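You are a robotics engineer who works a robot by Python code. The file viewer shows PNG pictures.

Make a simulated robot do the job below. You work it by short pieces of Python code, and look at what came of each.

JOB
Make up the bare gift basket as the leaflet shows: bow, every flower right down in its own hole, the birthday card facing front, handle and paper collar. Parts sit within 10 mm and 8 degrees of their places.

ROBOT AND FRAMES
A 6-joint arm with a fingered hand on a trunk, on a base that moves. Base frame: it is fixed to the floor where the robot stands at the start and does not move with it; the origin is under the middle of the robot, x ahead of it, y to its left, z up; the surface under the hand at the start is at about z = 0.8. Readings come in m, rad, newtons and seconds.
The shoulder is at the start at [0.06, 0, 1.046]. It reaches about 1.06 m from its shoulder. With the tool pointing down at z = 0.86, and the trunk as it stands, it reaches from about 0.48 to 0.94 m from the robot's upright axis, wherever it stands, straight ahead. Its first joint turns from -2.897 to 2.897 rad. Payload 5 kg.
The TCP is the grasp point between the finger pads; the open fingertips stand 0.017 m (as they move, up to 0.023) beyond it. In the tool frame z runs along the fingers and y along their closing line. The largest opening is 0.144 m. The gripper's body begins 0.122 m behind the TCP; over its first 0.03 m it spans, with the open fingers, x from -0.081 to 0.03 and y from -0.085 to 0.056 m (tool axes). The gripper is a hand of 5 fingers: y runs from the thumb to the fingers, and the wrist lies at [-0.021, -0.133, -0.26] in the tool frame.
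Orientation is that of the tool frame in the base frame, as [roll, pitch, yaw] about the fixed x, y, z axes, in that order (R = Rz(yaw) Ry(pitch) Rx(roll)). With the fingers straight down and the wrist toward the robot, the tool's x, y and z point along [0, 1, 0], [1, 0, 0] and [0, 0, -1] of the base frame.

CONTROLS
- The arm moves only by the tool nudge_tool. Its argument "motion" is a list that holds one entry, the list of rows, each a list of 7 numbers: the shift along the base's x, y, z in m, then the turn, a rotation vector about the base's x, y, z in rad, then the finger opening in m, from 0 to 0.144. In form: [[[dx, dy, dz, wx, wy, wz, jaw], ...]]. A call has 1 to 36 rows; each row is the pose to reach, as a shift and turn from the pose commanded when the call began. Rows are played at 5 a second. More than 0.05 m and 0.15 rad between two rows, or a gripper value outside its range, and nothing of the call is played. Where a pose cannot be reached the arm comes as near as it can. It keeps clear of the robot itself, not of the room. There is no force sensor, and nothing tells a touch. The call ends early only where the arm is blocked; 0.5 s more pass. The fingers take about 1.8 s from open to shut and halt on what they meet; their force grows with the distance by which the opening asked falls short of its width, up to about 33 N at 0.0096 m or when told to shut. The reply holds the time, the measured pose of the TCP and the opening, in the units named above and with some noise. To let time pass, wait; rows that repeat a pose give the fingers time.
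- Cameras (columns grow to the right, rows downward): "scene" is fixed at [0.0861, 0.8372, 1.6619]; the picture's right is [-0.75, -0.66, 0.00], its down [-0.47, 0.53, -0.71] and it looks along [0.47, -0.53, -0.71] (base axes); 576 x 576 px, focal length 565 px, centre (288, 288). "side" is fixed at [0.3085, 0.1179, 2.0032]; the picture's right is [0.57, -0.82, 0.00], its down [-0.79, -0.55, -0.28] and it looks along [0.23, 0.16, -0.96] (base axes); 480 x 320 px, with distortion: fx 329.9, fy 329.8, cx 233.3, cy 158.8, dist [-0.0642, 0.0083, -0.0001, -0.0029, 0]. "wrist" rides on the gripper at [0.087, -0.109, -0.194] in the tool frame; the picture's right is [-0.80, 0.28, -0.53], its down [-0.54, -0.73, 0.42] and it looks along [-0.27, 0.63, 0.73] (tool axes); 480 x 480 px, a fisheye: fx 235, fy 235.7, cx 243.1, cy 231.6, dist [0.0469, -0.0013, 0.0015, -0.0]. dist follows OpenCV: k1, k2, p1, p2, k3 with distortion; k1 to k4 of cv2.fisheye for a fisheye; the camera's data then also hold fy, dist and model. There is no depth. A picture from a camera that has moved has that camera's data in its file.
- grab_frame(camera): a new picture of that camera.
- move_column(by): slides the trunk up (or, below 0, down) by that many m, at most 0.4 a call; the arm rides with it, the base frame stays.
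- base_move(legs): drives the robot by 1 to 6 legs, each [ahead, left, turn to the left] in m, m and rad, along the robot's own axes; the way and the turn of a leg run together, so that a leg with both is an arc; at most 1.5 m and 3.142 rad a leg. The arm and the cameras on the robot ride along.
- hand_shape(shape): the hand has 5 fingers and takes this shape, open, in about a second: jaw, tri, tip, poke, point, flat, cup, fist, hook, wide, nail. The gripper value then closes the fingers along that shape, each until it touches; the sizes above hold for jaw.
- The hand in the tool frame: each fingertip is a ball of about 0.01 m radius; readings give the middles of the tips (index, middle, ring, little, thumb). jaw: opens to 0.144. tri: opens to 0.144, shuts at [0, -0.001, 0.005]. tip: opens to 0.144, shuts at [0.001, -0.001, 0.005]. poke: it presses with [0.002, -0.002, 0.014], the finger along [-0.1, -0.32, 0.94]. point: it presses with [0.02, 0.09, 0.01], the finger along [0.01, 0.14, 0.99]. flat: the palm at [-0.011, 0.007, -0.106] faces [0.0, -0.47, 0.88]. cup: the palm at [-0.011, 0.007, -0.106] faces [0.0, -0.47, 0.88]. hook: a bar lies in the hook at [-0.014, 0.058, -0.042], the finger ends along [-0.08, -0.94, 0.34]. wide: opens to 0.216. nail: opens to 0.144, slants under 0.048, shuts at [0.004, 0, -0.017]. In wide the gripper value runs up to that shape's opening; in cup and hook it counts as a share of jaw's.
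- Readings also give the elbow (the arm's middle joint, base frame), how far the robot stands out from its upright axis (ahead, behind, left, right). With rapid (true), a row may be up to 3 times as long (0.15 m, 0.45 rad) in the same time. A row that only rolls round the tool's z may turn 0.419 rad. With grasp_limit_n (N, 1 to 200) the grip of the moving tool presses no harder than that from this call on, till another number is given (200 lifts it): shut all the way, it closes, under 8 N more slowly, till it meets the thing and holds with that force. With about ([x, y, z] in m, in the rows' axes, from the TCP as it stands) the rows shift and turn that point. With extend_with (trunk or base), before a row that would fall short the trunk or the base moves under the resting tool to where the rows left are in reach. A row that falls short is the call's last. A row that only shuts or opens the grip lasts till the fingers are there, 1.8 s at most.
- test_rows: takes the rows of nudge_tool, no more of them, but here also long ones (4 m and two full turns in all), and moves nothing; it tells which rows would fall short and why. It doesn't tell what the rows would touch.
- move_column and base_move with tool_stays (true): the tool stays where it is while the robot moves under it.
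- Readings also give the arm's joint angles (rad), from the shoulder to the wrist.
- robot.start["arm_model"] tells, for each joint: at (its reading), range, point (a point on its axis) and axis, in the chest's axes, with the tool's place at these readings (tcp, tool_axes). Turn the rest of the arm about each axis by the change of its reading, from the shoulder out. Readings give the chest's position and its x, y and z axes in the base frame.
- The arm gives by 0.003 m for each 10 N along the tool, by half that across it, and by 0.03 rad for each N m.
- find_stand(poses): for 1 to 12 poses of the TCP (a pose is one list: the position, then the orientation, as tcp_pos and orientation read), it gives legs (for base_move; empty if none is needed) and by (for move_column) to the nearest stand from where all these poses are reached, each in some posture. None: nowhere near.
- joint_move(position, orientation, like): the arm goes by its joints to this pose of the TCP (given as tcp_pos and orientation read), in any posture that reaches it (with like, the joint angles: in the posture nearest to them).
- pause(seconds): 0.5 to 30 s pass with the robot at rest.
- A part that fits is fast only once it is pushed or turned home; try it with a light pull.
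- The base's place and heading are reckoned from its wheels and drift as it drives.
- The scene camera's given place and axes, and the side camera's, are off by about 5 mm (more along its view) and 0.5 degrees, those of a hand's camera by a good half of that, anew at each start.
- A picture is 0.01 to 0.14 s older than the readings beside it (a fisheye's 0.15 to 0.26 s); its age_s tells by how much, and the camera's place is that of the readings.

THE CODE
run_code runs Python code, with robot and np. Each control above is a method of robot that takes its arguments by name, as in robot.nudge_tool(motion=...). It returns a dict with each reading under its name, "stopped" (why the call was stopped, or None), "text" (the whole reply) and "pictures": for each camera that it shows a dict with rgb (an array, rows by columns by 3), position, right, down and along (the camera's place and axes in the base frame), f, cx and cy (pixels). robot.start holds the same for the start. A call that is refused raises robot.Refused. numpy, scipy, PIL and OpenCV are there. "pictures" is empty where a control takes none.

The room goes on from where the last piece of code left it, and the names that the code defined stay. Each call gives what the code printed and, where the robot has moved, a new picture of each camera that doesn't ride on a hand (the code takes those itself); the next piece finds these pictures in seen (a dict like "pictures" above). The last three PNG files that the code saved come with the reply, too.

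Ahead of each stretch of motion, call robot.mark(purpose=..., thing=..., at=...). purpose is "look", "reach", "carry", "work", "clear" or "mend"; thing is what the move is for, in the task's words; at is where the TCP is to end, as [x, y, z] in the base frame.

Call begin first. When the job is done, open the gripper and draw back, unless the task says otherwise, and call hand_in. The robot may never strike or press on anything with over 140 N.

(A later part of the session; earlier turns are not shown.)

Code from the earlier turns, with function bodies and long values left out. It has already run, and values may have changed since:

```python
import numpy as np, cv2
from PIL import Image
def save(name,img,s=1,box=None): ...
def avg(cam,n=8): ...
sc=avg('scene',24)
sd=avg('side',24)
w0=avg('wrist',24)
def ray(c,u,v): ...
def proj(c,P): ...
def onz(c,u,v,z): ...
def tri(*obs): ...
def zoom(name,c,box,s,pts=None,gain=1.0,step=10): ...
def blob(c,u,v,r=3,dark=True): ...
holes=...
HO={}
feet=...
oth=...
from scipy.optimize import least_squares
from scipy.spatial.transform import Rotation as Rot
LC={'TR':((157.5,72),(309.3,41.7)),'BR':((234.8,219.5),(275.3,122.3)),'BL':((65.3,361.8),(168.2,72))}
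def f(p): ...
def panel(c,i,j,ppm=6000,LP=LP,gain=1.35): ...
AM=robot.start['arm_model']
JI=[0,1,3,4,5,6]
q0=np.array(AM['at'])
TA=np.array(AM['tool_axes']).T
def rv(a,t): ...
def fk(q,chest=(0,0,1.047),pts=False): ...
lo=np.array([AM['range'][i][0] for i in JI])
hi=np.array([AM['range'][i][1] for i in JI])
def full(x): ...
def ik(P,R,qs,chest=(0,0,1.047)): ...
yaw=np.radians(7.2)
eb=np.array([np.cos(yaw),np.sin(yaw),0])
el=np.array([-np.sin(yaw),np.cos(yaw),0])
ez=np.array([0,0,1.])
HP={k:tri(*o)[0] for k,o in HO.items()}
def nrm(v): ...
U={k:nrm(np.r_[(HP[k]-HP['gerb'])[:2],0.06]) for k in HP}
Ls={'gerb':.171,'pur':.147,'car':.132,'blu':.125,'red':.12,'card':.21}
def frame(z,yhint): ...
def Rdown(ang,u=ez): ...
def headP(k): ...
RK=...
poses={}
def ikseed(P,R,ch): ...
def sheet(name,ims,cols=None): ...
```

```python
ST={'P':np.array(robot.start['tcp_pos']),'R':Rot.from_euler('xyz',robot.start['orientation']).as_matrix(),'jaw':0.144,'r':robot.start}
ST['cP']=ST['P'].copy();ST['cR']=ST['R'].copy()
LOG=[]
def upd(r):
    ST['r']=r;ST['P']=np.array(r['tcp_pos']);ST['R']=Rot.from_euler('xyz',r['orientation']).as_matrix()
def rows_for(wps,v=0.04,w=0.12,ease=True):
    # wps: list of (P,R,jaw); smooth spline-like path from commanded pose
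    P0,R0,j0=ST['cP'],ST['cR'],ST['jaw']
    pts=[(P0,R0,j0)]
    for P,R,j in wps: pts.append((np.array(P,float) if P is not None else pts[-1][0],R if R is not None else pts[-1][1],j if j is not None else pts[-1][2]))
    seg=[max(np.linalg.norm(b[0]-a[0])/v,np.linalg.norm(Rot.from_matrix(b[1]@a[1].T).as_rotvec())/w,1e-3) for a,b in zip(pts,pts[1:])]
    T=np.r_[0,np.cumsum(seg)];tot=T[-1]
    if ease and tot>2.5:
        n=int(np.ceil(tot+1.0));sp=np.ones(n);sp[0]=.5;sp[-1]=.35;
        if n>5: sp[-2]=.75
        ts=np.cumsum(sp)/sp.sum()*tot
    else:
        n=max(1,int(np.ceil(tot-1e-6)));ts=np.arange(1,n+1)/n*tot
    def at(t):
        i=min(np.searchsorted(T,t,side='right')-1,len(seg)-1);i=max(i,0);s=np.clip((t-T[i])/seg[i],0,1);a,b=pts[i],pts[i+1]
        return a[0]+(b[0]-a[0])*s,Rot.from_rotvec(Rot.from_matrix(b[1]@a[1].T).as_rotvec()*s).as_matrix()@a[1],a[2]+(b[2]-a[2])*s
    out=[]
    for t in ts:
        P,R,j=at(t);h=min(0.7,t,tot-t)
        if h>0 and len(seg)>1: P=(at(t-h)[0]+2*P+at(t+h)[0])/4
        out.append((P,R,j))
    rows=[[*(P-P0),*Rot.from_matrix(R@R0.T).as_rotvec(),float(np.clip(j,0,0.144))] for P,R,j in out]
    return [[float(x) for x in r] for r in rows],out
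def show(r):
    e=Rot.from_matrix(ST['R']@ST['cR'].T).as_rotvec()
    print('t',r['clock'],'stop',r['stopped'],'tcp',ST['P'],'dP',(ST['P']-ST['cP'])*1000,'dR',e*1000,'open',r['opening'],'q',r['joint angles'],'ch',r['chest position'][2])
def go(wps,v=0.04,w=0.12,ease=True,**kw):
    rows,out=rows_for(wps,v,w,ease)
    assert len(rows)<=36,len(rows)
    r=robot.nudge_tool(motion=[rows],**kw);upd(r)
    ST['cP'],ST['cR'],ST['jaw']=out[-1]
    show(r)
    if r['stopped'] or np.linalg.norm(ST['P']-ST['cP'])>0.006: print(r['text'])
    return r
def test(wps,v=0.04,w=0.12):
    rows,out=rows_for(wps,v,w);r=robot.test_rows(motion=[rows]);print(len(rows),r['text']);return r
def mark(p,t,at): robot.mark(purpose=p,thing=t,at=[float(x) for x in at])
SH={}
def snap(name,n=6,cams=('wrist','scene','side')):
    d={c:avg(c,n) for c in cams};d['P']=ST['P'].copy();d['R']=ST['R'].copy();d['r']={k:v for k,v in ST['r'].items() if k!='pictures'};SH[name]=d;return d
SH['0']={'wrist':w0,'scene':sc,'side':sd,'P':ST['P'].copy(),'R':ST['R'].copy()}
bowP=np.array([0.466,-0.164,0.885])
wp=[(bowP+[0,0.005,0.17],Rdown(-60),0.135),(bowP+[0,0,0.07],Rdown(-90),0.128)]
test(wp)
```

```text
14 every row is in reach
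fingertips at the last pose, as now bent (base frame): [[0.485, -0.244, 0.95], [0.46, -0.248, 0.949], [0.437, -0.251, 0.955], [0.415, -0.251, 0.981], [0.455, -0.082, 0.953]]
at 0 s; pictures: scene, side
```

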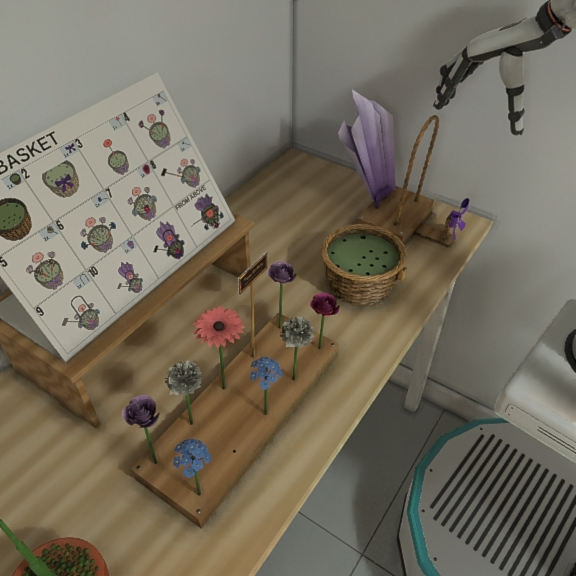

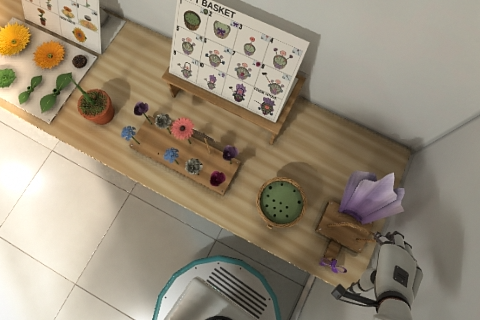

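```python
mark('reach','bow',bowP+[0,0,0.07])
r=robot.hand_shape(shape='tri');upd(r);print(r['fingertips'],r['opening'],r['tcp_pos'])
r=go(wp);print(r['fingertips'])
s=snap('bow1');print(s['wrist']['position'],s['R'].T@(s['wrist']['position']-s['P']))
save('w.png',s['wrist']['rgb']*1.2,2.5)
```

```text
[[0.013, 0.0807, 0.0053], [-0.0126, 0.0819, 0.0056], [-0.0376, -0.0107, -0.076], [-0.052, -0.0134, -0.0816], [0.0, -0.0825, 0.0029]] 0.1433 [0.4876, -0.1834, 1.1119]
t 4.2 stop None tcp [ 0.4665 -0.1653  0.9551] dP [ 0.5 -1.3  0.1] dR [ 0.838  -1.9102 -0.6631] open 0.1321 q [0.098, -0.105, 0.0, 2.241, -1.091, 1.173, 1.457] ch 1.0472
[[0.0119, 0.0684, 0.0063], [-0.0129, 0.0737, 0.0047], [-0.0348, -0.0105, -0.0782], [-0.0506, -0.0111, -0.0878], [0.0005, -0.0748, 0.0045]]
[ 0.5389 -0.047   1.1474] [ 0.087  -0.1085 -0.1921]
at 4 s; pictures: scene, side, w.png
```

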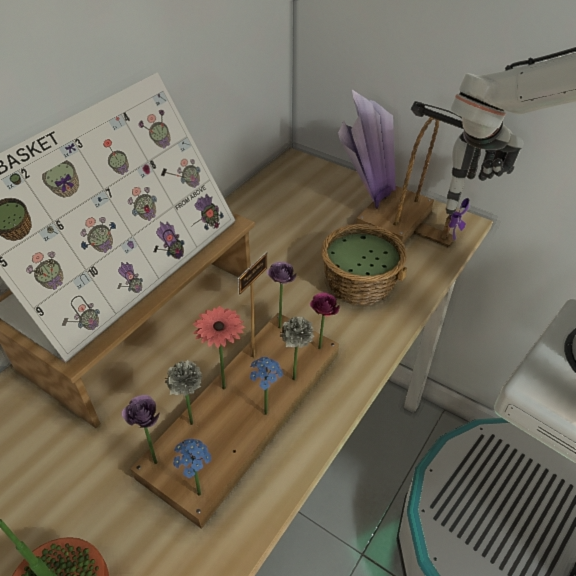

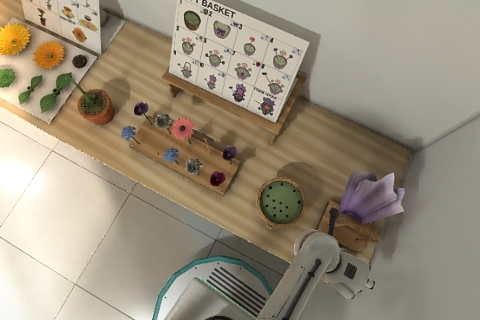

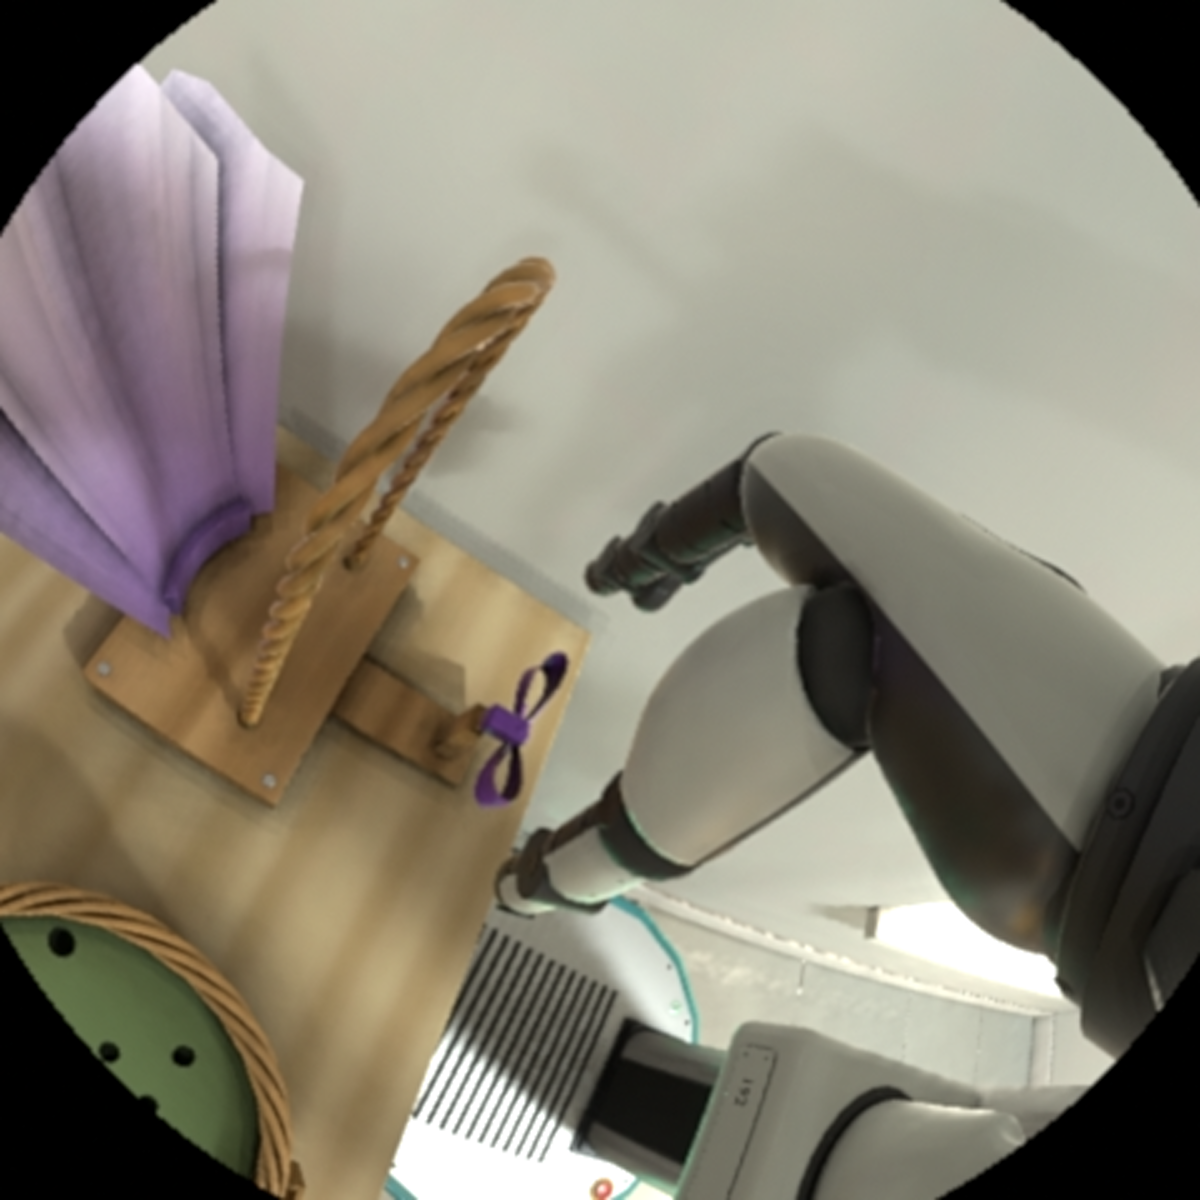

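```python
w1=SH['bow1']['wrist']
ft=[ST['P']+ST['R']@np.array(p) for p in r['fingertips']]
zoom('a.png',w1,(165,215,275,375),9,pts=ft,gain=1.5,step=5)
zoom('b.png',w1,(0,170,190,480),5,gain=1.4)
```

```text
at 4 s; pictures: a.png, b.png
```

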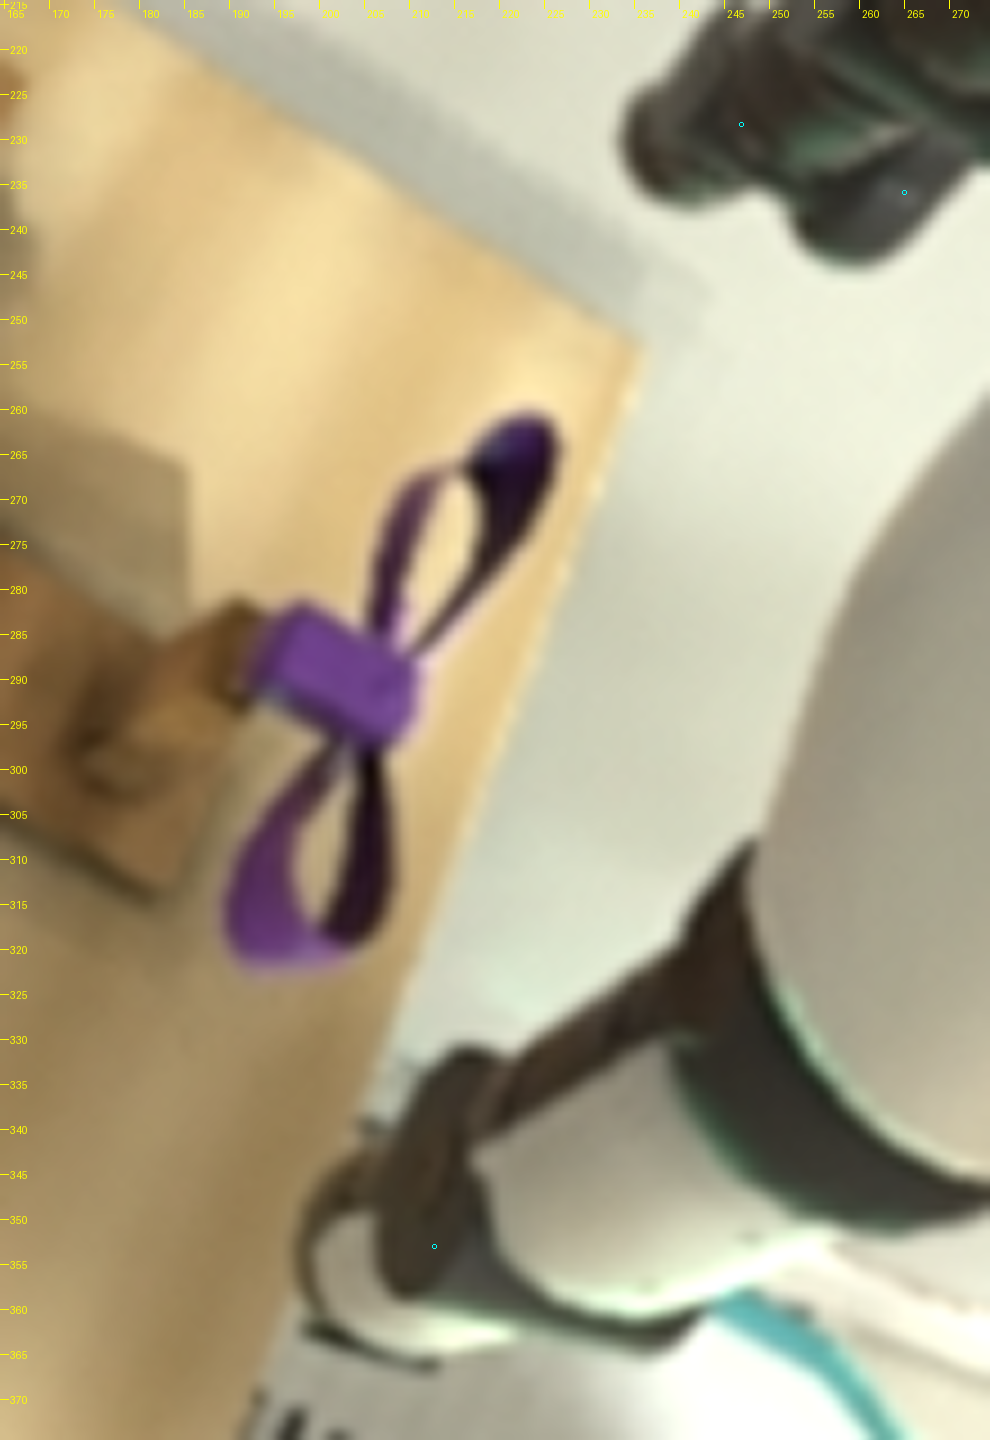

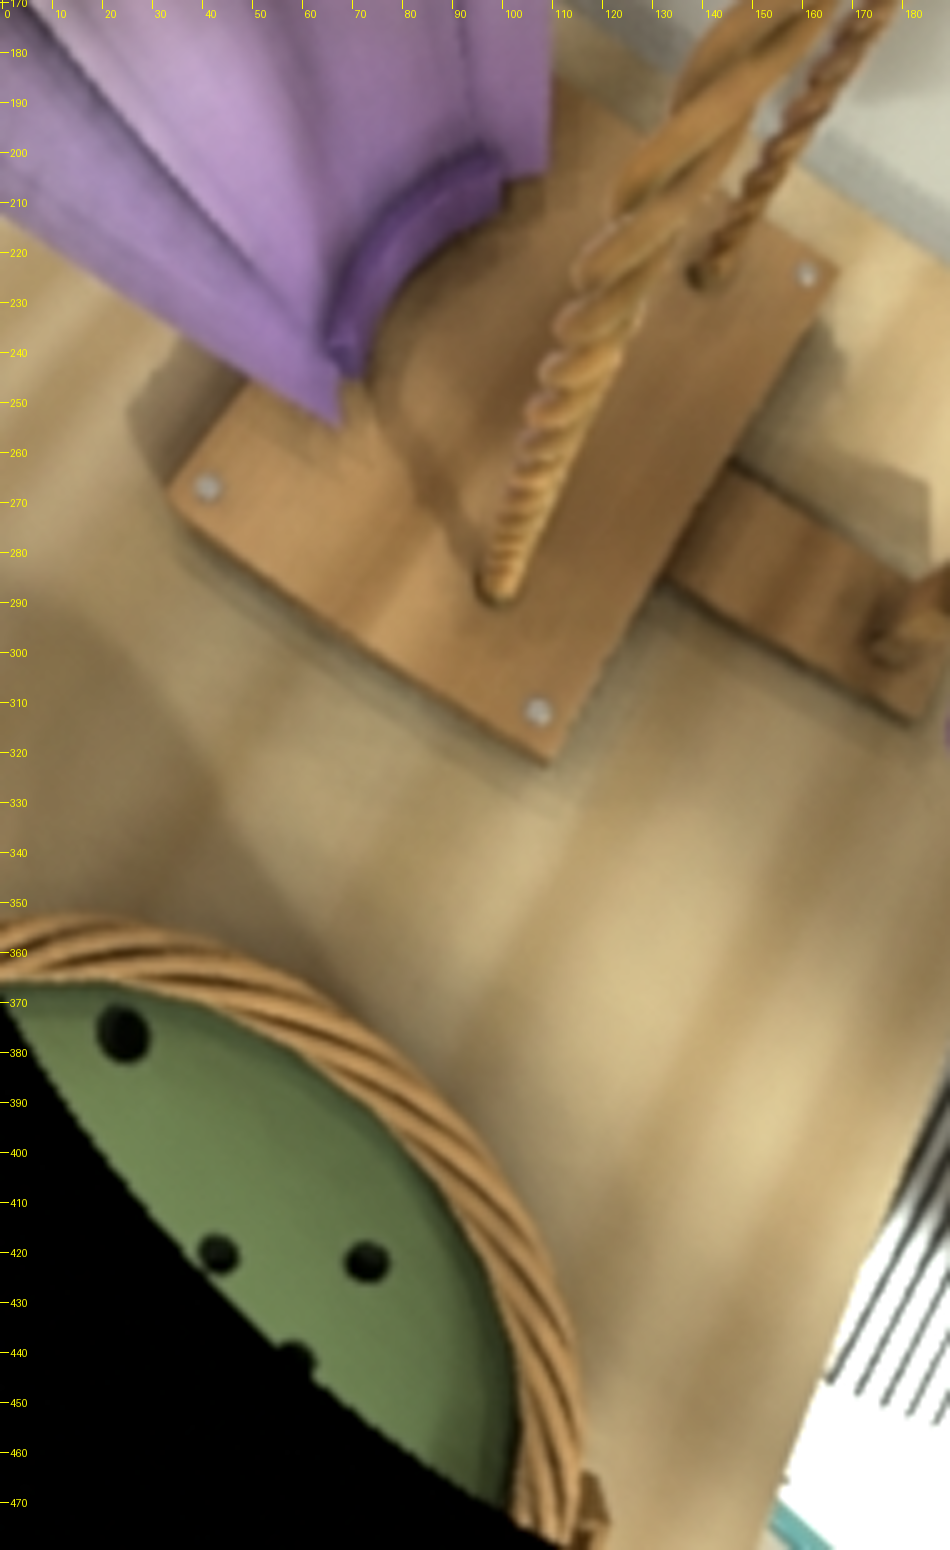

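```python
OBS=[] # (view, cam, point, u, v, sigma)
def add(view,cam,pt,u,v,sg=0.3,r=None,dark=True):
    if r: u,v=blob(SH[view][cam],u,v,r,dark)
    global OBS
    OBS=[o for o in OBS if o[:3]!=(view,cam,pt)]+[(view,cam,pt,u,v,sg)]
for k,ob in HO.items():
    for c,u,v in ob: add('0','scene' if c is sc else 'side' if c is sd else 'wrist',k,u,v,0.2)
for k in('scrFL','scrFR','scrBL'):
    for cam,p in zip(('scene','side','wrist'),oth[k]): add('0',cam,k,*p,0.35,r=2.2,dark=False)
add('0','scene','empty',234,450.8,.25,r=2.5);add('0','side','empty',157.9,153,.25,r=2)
for k in ('s1','s2','purA','carA','gerb','bluA','bluB'):
    add('0','scene','r'+k,*feet[k][0],.6);add('0','side','r'+k,*feet[k][1],.6)
add('0','scene','gh',218.3,325.5,.4);add('0','side','gh',181.8,127.8,.4)
for k,(a,b) in LC.items(): add('0','scene','L'+k,*a,.6);add('0','side','L'+k,*b,.6)
add('bow1','wrist','scrFL',107,311.7,.3,4,False);add('bow1','wrist','scrFR',161,224,.3,3.5,False);add('bow1','wrist','scrBL',41,267,.3,4,False)
add('bow1','wrist','hanR',24.3,376.3,.3,7);add('bow1','wrist','bluR',72.8,422,.3,6);add('bow1','wrist','purR',43.2,420.3,.5)
add('0','scene','tFR',492.5,221.5,.8);add('bow1','wrist','tFR',236,253,.7)
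def corr(c,d):
    # d: 6-vector in camera axes
    A=np.c_[c['right'],c['down'],c['along']];u_,_,vt=np.linalg.svd(A);A=u_@vt
    A2=A@Rot.from_rotvec(d[3:]).as_matrix()
    o=dict(c);o['position']=np.array(c['position'])+A@d[:3];o['right'],o['down'],o['along']=A2.T;return o
CAL={'scene':np.zeros(6),'side':np.zeros(6),'wrist':np.zeros(6)};VD={};PT={}
def cam(view,c):
    d=CAL[c]+(VD.get(view,0) if c=='wrist' else 0);return corr(SH[view][c],d)
def BA(verbose=True):
    views=sorted({o[0] for o in OBS if o[1]=='wrist'});names=sorted({o[2] for o in OBS})
    names=[n for n in names if len({(o[0] if o[1]=='wrist' else '',o[1]) for o in OBS if o[2]==n})>1]
    for n in names:
        if n not in PT: PT[n]=tri(*[(cam(o[0],o[1]),o[3],o[4]) for o in OBS if o[2]==n])[0]
    x0=np.concatenate([CAL['scene'],CAL['side'],CAL['wrist']]+[VD.get(v,np.zeros(6)) for v in views]+[PT[n] for n in names])
    grp={}
    for o in OBS:
        if o[2] in names: grp.setdefault((o[0],o[1]),[]).append(o)
    grp={k:(np.array([names.index(o[2]) for o in v]),np.array([o[3:5] for o in v]),np.array([o[5] for o in v])) for k,v in grp.items()}
    nv=len(views);sf=np.array([.004,.004,.007,.006,.006,.006])
    def f(x):
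        X=x[18+6*nv:].reshape(-1,3);res=[x[:6]/sf,x[6:12]/sf,x[12:18]/(sf*.55),(x[18:18+6*nv].reshape(-1,6)/np.array([.0005]*3+[.0012]*3)).ravel()]
        for (v,c),(idx,uv,sg) in grp.items():
            d={'scene':x[:6],'side':x[6:12],'wrist':x[12:18]}[c]
            if c=='wrist': i=views.index(v);d=d+x[18+6*i:24+6*i]
            res.append(((proj(corr(SH[v][c],d),X[idx])-uv)/sg[:,None]).ravel())
        return np.concatenate(res)
    s=least_squares(f,x0,x_scale=0.001,loss='soft_l1',f_scale=2.5,max_nfev=25);x=s.x
    CAL['scene'],CAL['side'],CAL['wrist']=x[:6],x[6:12],x[12:18]
    for i,v in enumerate(views): VD[v]=x[18+6*i:24+6*i]
    for i,n in enumerate(names): PT[n]=x[18+6*nv+3*i:21+6*nv+3*i]
    if verbose:
        C=np.linalg.inv(s.jac.T@s.jac);sd_=np.sqrt(np.diag(C))
        print('cal',{k:(v*1000).round(1) for k,v in CAL.items()},'sd wrist',(sd_[12:18]*1000).round(1))
        for (v,c),(idx,uv,sg) in grp.items():
            e=proj(cam(v,c),np.array([PT[names[i]] for i in idx]))-uv
            print(v,c,len(idx),'rms',np.sqrt((e**2).mean()).round(2),[(names[i],ee.round(1)) for i,ee in zip(idx,e) if np.abs(ee).max()>.8],(VD[v]*1000).round(1) if c=='wrist' else '')
BA()
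for k in list(holes)+['scrFL','scrFR','scrBL','empty','tFR']: print(k,PT[k])
def T3(*a): return tri(*[(cam(v,c),x,y) for v,c,x,y in a])
print('knot top centre',T3(('0','scene',455,212.7),('0','wrist',161.3,314.5),('bow1','wrist',202.5,288.5)))
print('R end top',T3(('0','scene',467,197.8),('0','wrist',184.7,325.5),('bow1','wrist',224.5,260.7)))
print('R end bot',T3(('0','scene',463,207.3),('0','wrist',180.5,325.5),('bow1','wrist',216.5,266.5)))
print('L end top',T3(('0','scene',454,217.3),('0','wrist',138.5,310),('bow1','wrist',200.5,318.5)))
print('L end bot',T3(('0','scene',450,227.3),('bow1','wrist',192,321.5)))
```

```text
cal {'scene': array([ 3.1,  2. , -0.2, -5.5, -2.6, -1. ]), 'side': array([0.6, 0.4, 1.5, 0.9, 0.1, 0.3]), 'wrist': array([ 1.5,  0.8, -0.7, -2. ,  6.5,  0.4])} sd wrist [1.7 1.5 2.2 2.6 3.  2.6]
0 scene 28 rms 0.07 [] 
0 side 28 rms 0.13 [] 
0 wrist 16 rms 0.08 [] [ 0.1 -0.1 -0.   0.1  0.4 -0.1]
bow1 wrist 7 rms 0.1 [] [-0.1  0.1  0.  -0.4  0.3  0.1]
gerb [0.5431 0.0824 0.8725]
purL [0.5371 0.107  0.8726]
purR [0.5433 0.0573 0.8726]
carL [0.5172 0.0913 0.8725]
carR [0.5202 0.0677 0.8726]
bluL [0.5079 0.1172 0.8729]
bluR [0.5178 0.0405 0.8727]
red [0.4959 0.0766 0.8724]
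card [0.5395 0.1325 0.8727]
hanL [0.5684 0.1419 0.873 ]
hanR [0.5819 0.0314 0.8731]
colL [0.6007 0.1146 0.8729]
colR [0.6064 0.0662 0.873 ]
scrFL [ 0.5532 -0.0835  0.8292]
scrFR [ 0.5724 -0.2347  0.8288]
scrBL [ 0.6561 -0.0709  0.8282]
empty [0.4494 0.5557 0.8288]
tFR [ 0.4329 -0.3162  0.7855]
knot top centre (array([ 0.4751, -0.17  ,  0.8767]), [0.0007, 0.0008, 0.0006])
R end top (array([ 0.4731, -0.213 ,  0.8948]), [0.0004, 0.0004, 0.0002])
R end bot (array([ 0.4745, -0.2122,  0.8694]), [0.002, 0.0012, 0.0024])
L end top (array([ 0.4603, -0.13  ,  0.8935]), [0.002, 0.0022, 0.0026])
L end bot (array([ 0.462 , -0.1306,  0.8651]), [0.0003, 0.0003])
at 4 s; pictures: none, as the robot has not moved
```

```python
def tips(view):
    s=SH[view];f=s['r']['fingertips'] if 'r' in s else robot.start['fingertips']
    return [s['P']+s['R']@np.array(p) for p in f]
def circ(c,P,r,n=24):
    d=nrm(P-c['position']);a=nrm(np.cross(d,[.3,.2,1]));b=np.cross(d,a);return [P+r*(a*np.cos(t)+b*np.sin(t)) for t in np.linspace(0,2*np.pi,n,endpoint=False)]
def tipc(view,c): 
    C=cam(view,c);return sum([circ(C,p,0.01) for p in tips(view)],[])
sheet('a.png',[zoom(None,cam('0','scene'),(425,70,535,145),7,tipc('0','scene'),1.5),zoom(None,cam('bow1','scene'),(430,150,520,245),7,tipc('bow1','scene'),1.5),
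 zoom(None,cam('0','wrist'),(185,195,315,385),4,tipc('0','wrist'),1.5),zoom(None,cam('bow1','wrist'),(185,195,315,385),4,tipc('bow1','wrist'),1.5)],2)
```

```text
at 4 s; pictures: a.png
```

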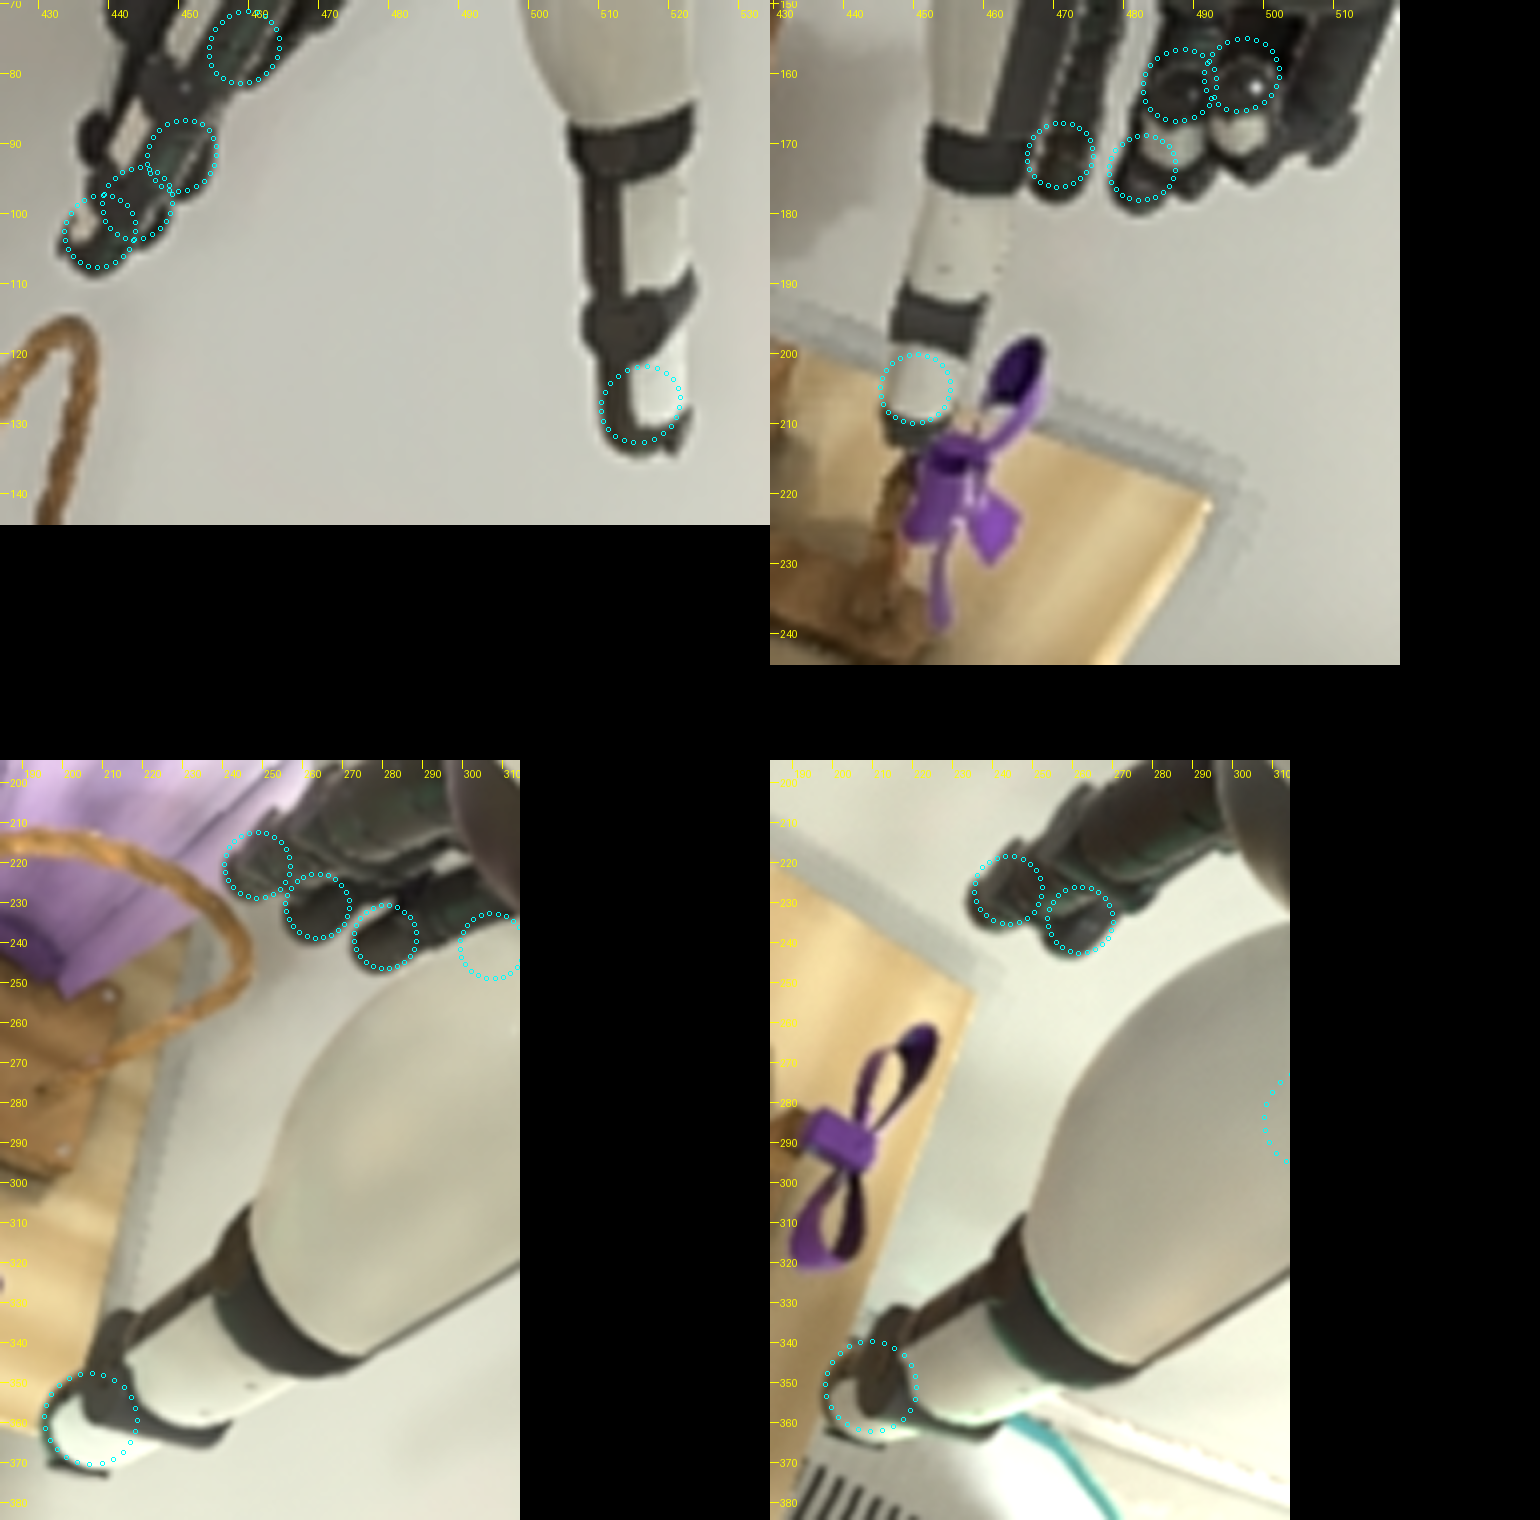

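```python
bowG=np.array([0.4668,-0.1712,0.884])
mark('reach','bow',bowG)
r=go([(bowG+[0,0,0.03],Rdown(-90),0.115),(bowG,None,0.108)],v=0.02)
s=snap('bow2')
sheet('a.png',[zoom(None,cam('bow2','scene'),(420,170,500,260),8,tipc('bow2','scene'),1.5),zoom(None,cam('bow2','wrist'),(175,215,295,365),6,tipc('bow2','wrist'),1.5)])
```

```text
t 6.3 stop None tcp [ 0.4662 -0.1717  0.885 ] dP [-0.6 -0.5  1. ] dR [ 0.7139 -0.9174  1.3366] open 0.1096 q [0.113, 0.019, 0.0, 2.311, -1.148, 1.002, 1.676] ch 1.0472
at 6 s; pictures: scene, side, a.png
```

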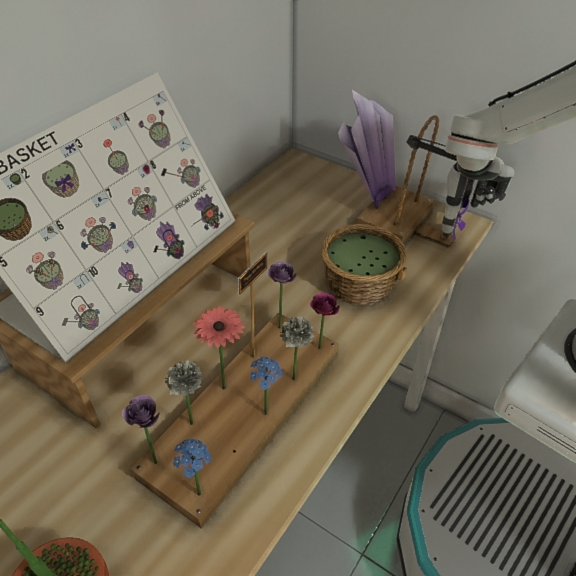

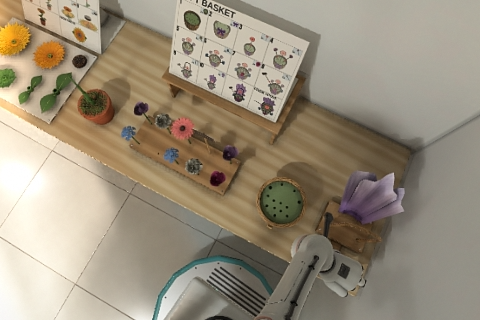

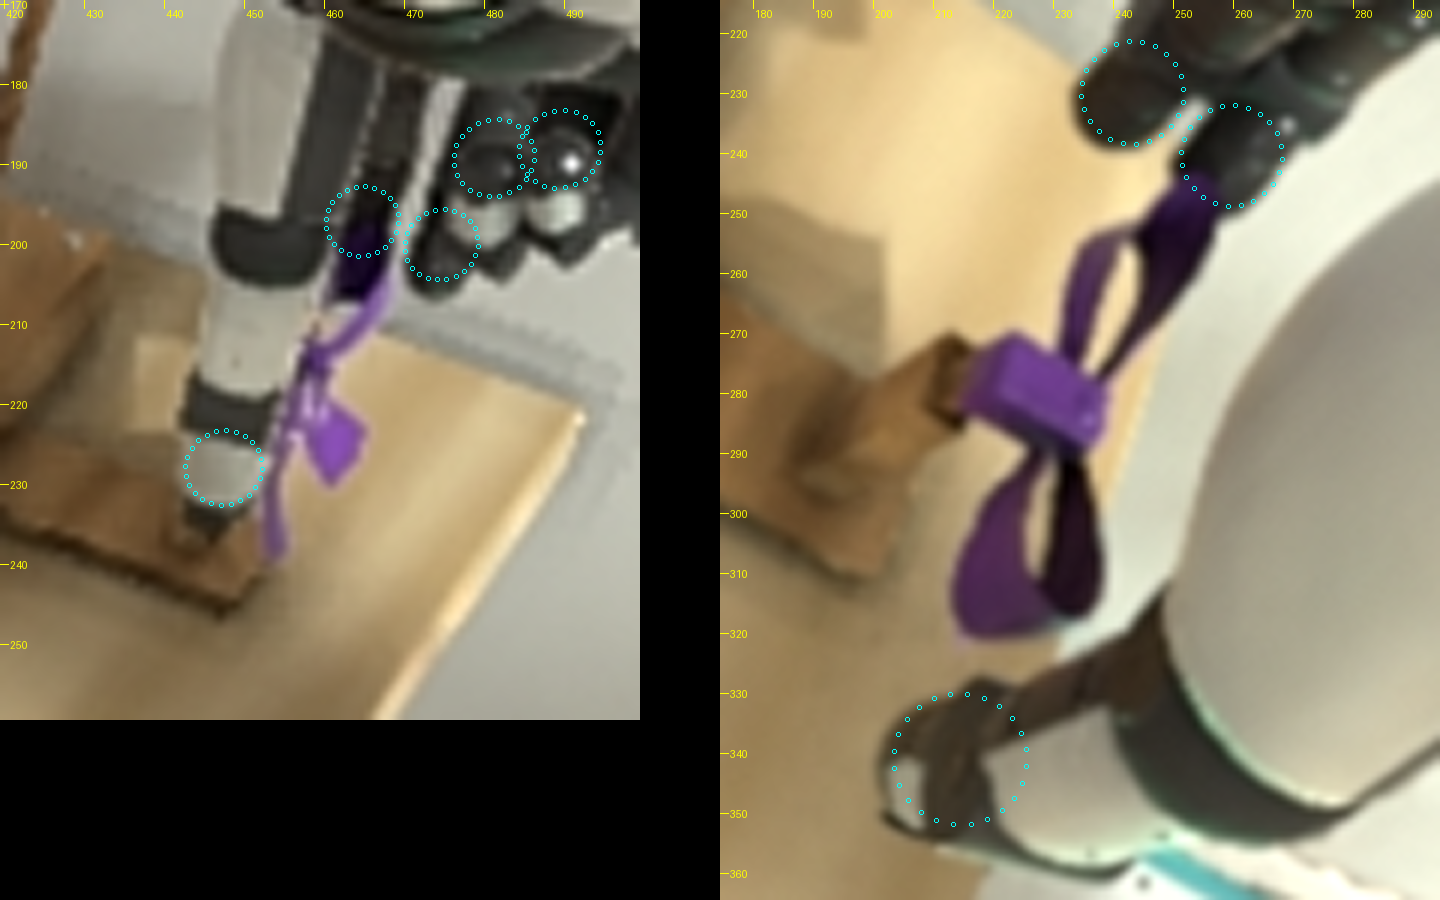

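```python
RAD={k:0.004 for k in holes};RAD.update(hanL=.0055,hanR=.0055,scrFL=.0035,scrFR=.0035,scrBL=.0035,empty=.003)
def auto(view,skip=(),tol=2.0):
    c=cam(view,'wrist');g=c['rgb'].mean(2);got=[]
    for k,rad in RAD.items():
        if k in skip or k not in PT: continue
        u,v=proj(c,PT[k]);d=np.linalg.norm(PT[k]-c['position']);rp=rad/d*245;R_=rp*1.25+1.3
        if not(R_+3<u<477-R_ and R_+3<v<477-R_) or np.hypot(u-243,v-232)>272: continue
        dark=not k.startswith('scr')
        try: u2,v2=blob(c,u,v,R_,dark)
        except Exception: continue
        if not np.isfinite(u2) or np.hypot(u2-u,v2-v)>tol: continue
        t=np.linspace(0,2*np.pi,16,endpoint=False);ring=cv2.remap(c['rgb'].astype(np.float32),(u2+(R_+.7)*np.cos(t))[None].astype(np.float32),(v2+(R_+.7)*np.sin(t))[None].astype(np.float32),cv2.INTER_LINEAR)[0]
        cen=g[int(round(v2)),int(round(u2))];rg=ring.mean(1)
        ok=(cen<0.55*rg.min() if dark else cen>rg.max()+4) and rg.std()/rg.mean()<0.13
        if dark and k!='empty': ok=ok and (ring[:,1]>ring[:,0]).all()
        if ok: add(view,'wrist',k,u2,v2,0.25);got.append(k)
    print(view,got)
auto('bow2')
mark('reach','bow',bowG)
r=go([(None,None,0.0)],grasp_limit_n=9);print(r['fingertips'])
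s=snap('bow3')
sheet('a.png',[zoom(None,cam('bow3','scene'),(420,170,500,260),8,tipc('bow3','scene'),1.5),zoom(None,cam('bow3','wrist'),(175,215,295,365),6,tipc('bow3','wrist'),1.5)])
BA()
```

```text
bow2 ['scrFL', 'scrFR', 'scrBL']
t 8.4 stop None tcp [ 0.4664 -0.1718  0.8849] dP [-0.4 -0.6  0.9] dR [ 0.7139 -0.9174  1.3366] open 0.0741 q [0.113, 0.019, 0.0, 2.311, -1.148, 1.002, 1.676] ch 1.0472
[[0.0116, 0.0436, 0.005], [-0.0123, 0.0435, 0.0044], [-0.0345, -0.0092, -0.0812], [-0.0508, -0.0108, -0.0899], [-0.0002, -0.0523, 0.0037]]
cal {'scene': array([ 3.1,  2.1,  1.6, -4.4, -1.8, -1.5]), 'side': array([1. , 0.6, 2.9, 0.6, 0.1, 0.2]), 'wrist': array([ 1.4,  0.1, -0.9, -2.5,  6.7, -0.2])} sd wrist [1.6 1.5 2.2 2.6 2.9 2.6]
0 scene 28 rms 0.08 [] 
0 side 28 rms 0.13 [] 
0 wrist 16 rms 0.07 [] [ 0.1 -0.1 -0.   0.2  0.3 -0.1]
bow1 wrist 7 rms 0.18 [] [ 0.4  0.4 -0.3 -0.7  0.7 -0.4]
bow2 wrist 3 rms 0.1 [] [-0.4 -0.3  0.3  0.2 -0.3  0.4]
at 8 s; pictures: scene, side, a.png
```

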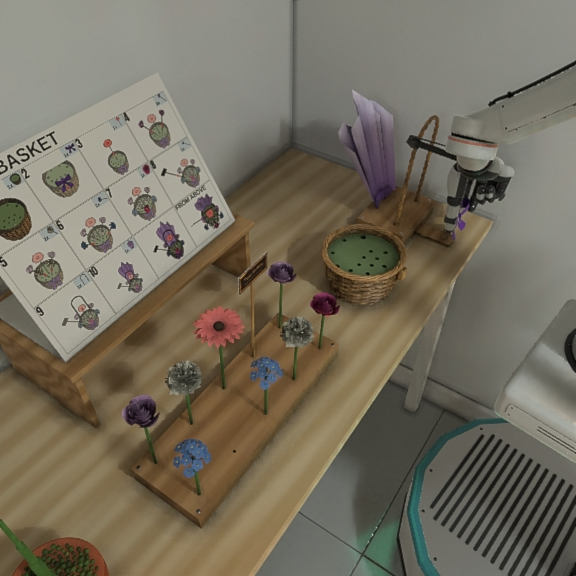

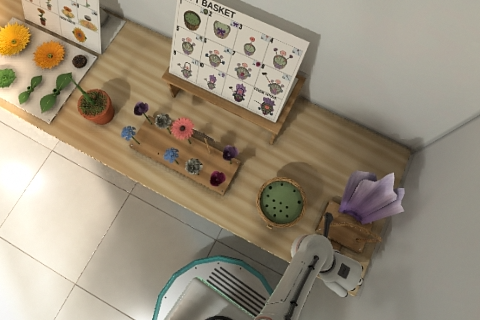

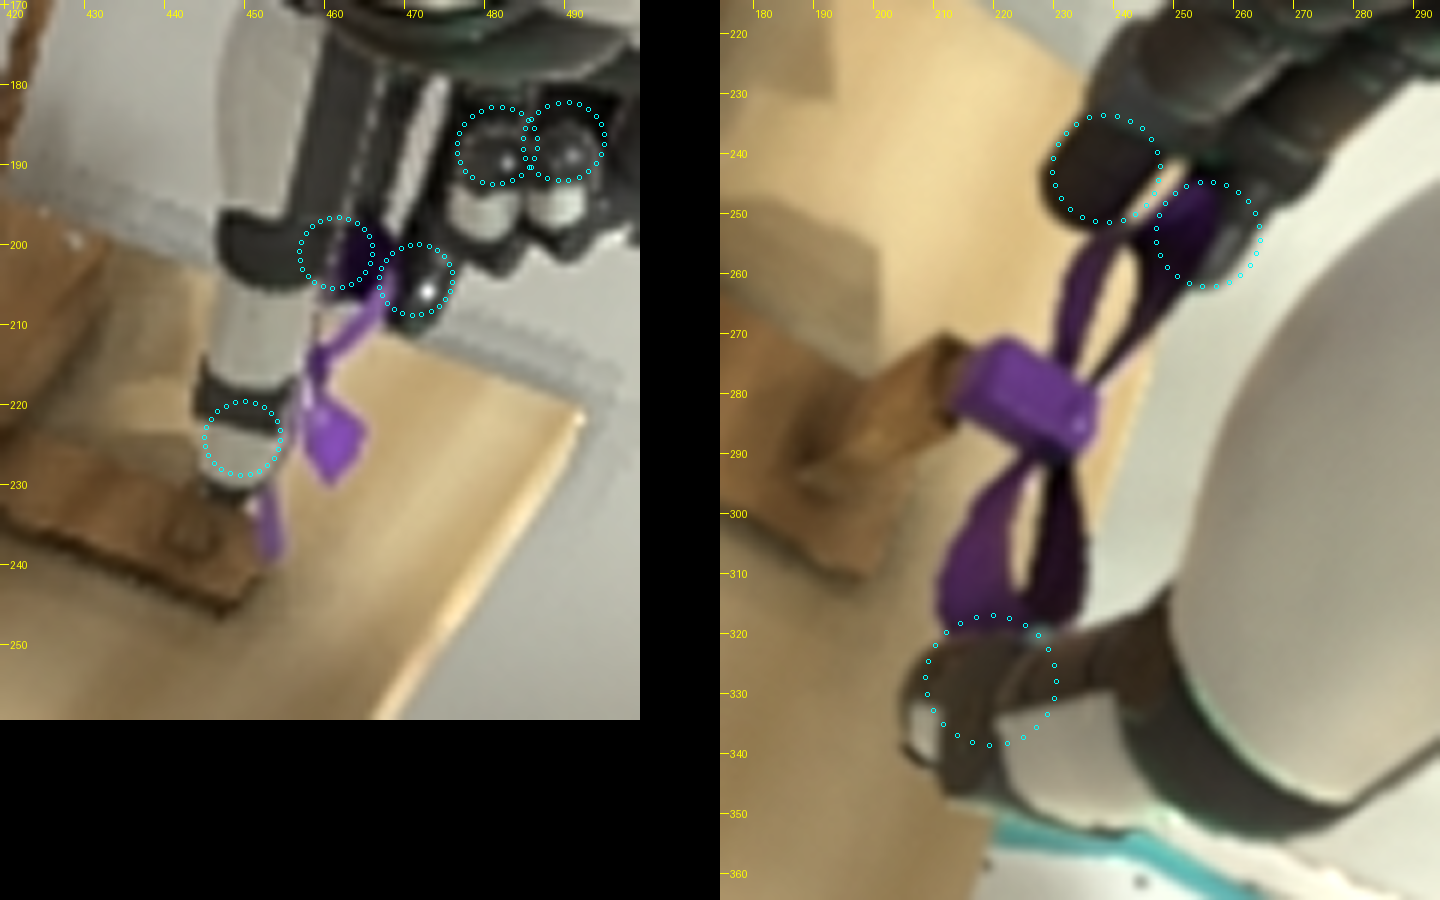

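```python
mark('carry','bow',bowG+[0,0,0.055])
r=go([(bowG+[0,0,0.055],None,None)],v=0.012);print(r['fingertips'])
s=snap('bow4');auto('bow4')
sheet('a.png',[zoom(None,cam('bow4','scene'),(425,165,490,245),10,None,1.7,5),zoom(None,cam('bow4','wrist'),(165,225,275,345),7,None,1.6,5)])
```

```text
t 10.0 stop None tcp [ 0.4657 -0.172   0.9404] dP [-1.1 -0.8  1.4] dR [ 0.8428 -1.9081  4.3369] open 0.0713 q [0.117, -0.08, 0.0, 2.257, -1.098, 1.122, 1.492] ch 1.0472
[[0.0118, 0.0432, 0.0061], [-0.0122, 0.0433, 0.0053], [-0.0363, -0.006, -0.0927], [-0.0538, -0.0076, -0.1012], [-0.0002, -0.0523, 0.0037]]
bow4 ['bluR', 'scrFL']
at 10 s; pictures: scene, side, a.png
```

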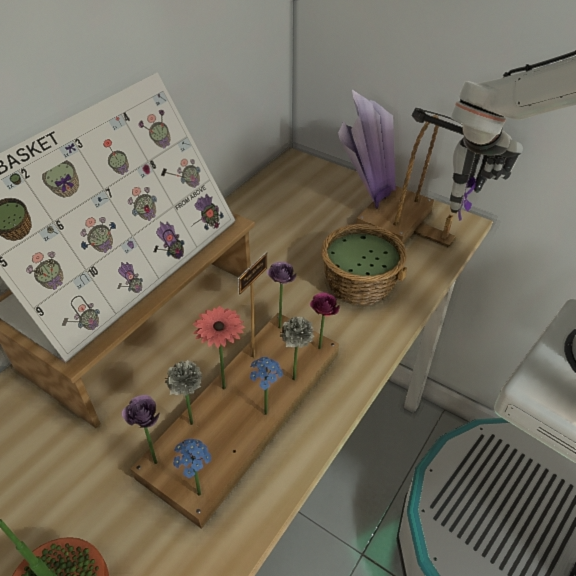

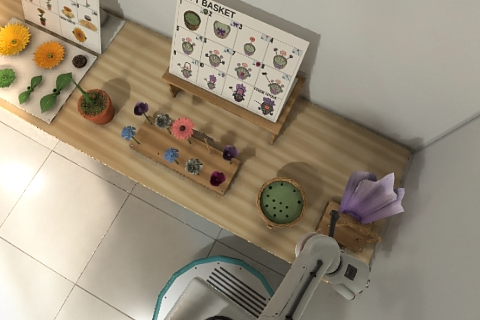

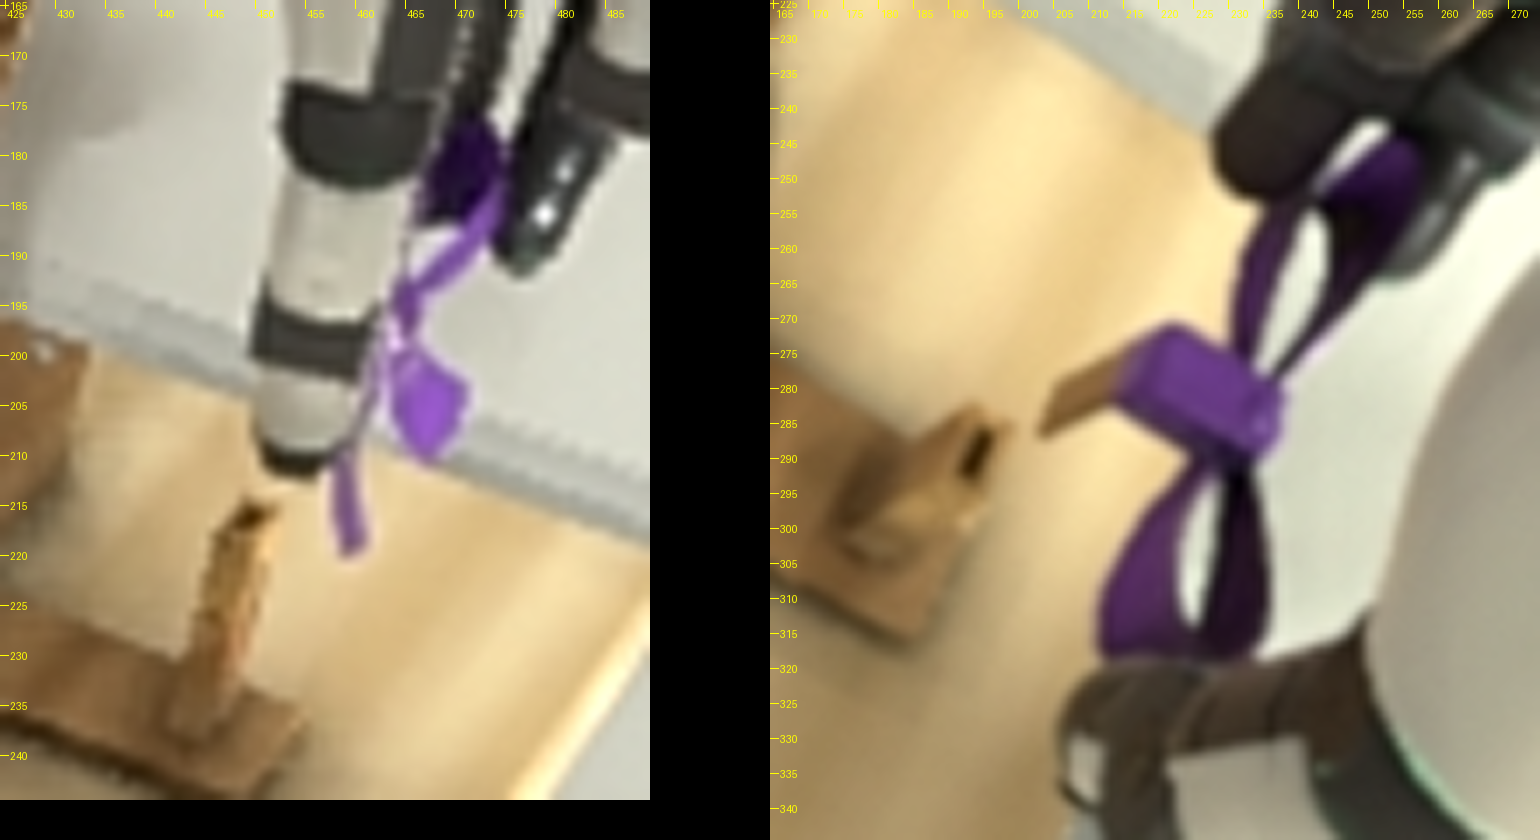

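```python
BA(False)
pp=T3(('bow4','scene',449.8,216.2),('bow4','wrist',194,289.3));print('post',pp)
bp=T3(('0','scene',403.2,268.7),('0','side',269.7,225.5));print('basket',bp)
print(T3(('0','scene',403.2,268.7),('0','side',269.7,225.5),('0','wrist',42.5,250)))
G0=PT['gerb'];d=bp[0]-G0;print(d@eb,d@el,d[2]);print(np.degrees(np.arctan2(*(PT['hanR']-PT['hanL'])[:2]*[1,-1])))
# tab tip: on the vertical through the post slot at grasp time
c=cam('bow3','wrist');
for z in (0.83,0.835,0.84,0.845,0.85): print(z,proj(c,np.r_[pp[0][:2],z]))
sheet('a.png',[zoom(None,cam('0','wrist'),(25,235,65,270),18,[bp[0]],1.5,5),zoom(None,cam('bow4','wrist'),(60,400,160,480),8,[bp[0]],1.6,5)])
```

```text
post (array([ 0.4847, -0.1707,  0.8633]), [0.0003, 0.0003])
basket (array([0.4555, 0.0701, 0.8879]), [0.0002, 0.0002])
(array([0.4561, 0.069 , 0.8862]), [0.0005, 0.0011, 0.0008])
-0.08801074395586372 -0.0005380210314085455 0.013168797013241695
6.900147348334379
0.83 [201.4305 283.7275]
0.835 [203.1286 282.6878]
0.84 [204.8802 281.6144]
0.845 [206.6876 280.5055]
0.85 [208.5532 279.3596]
at 10 s; pictures: a.png
```

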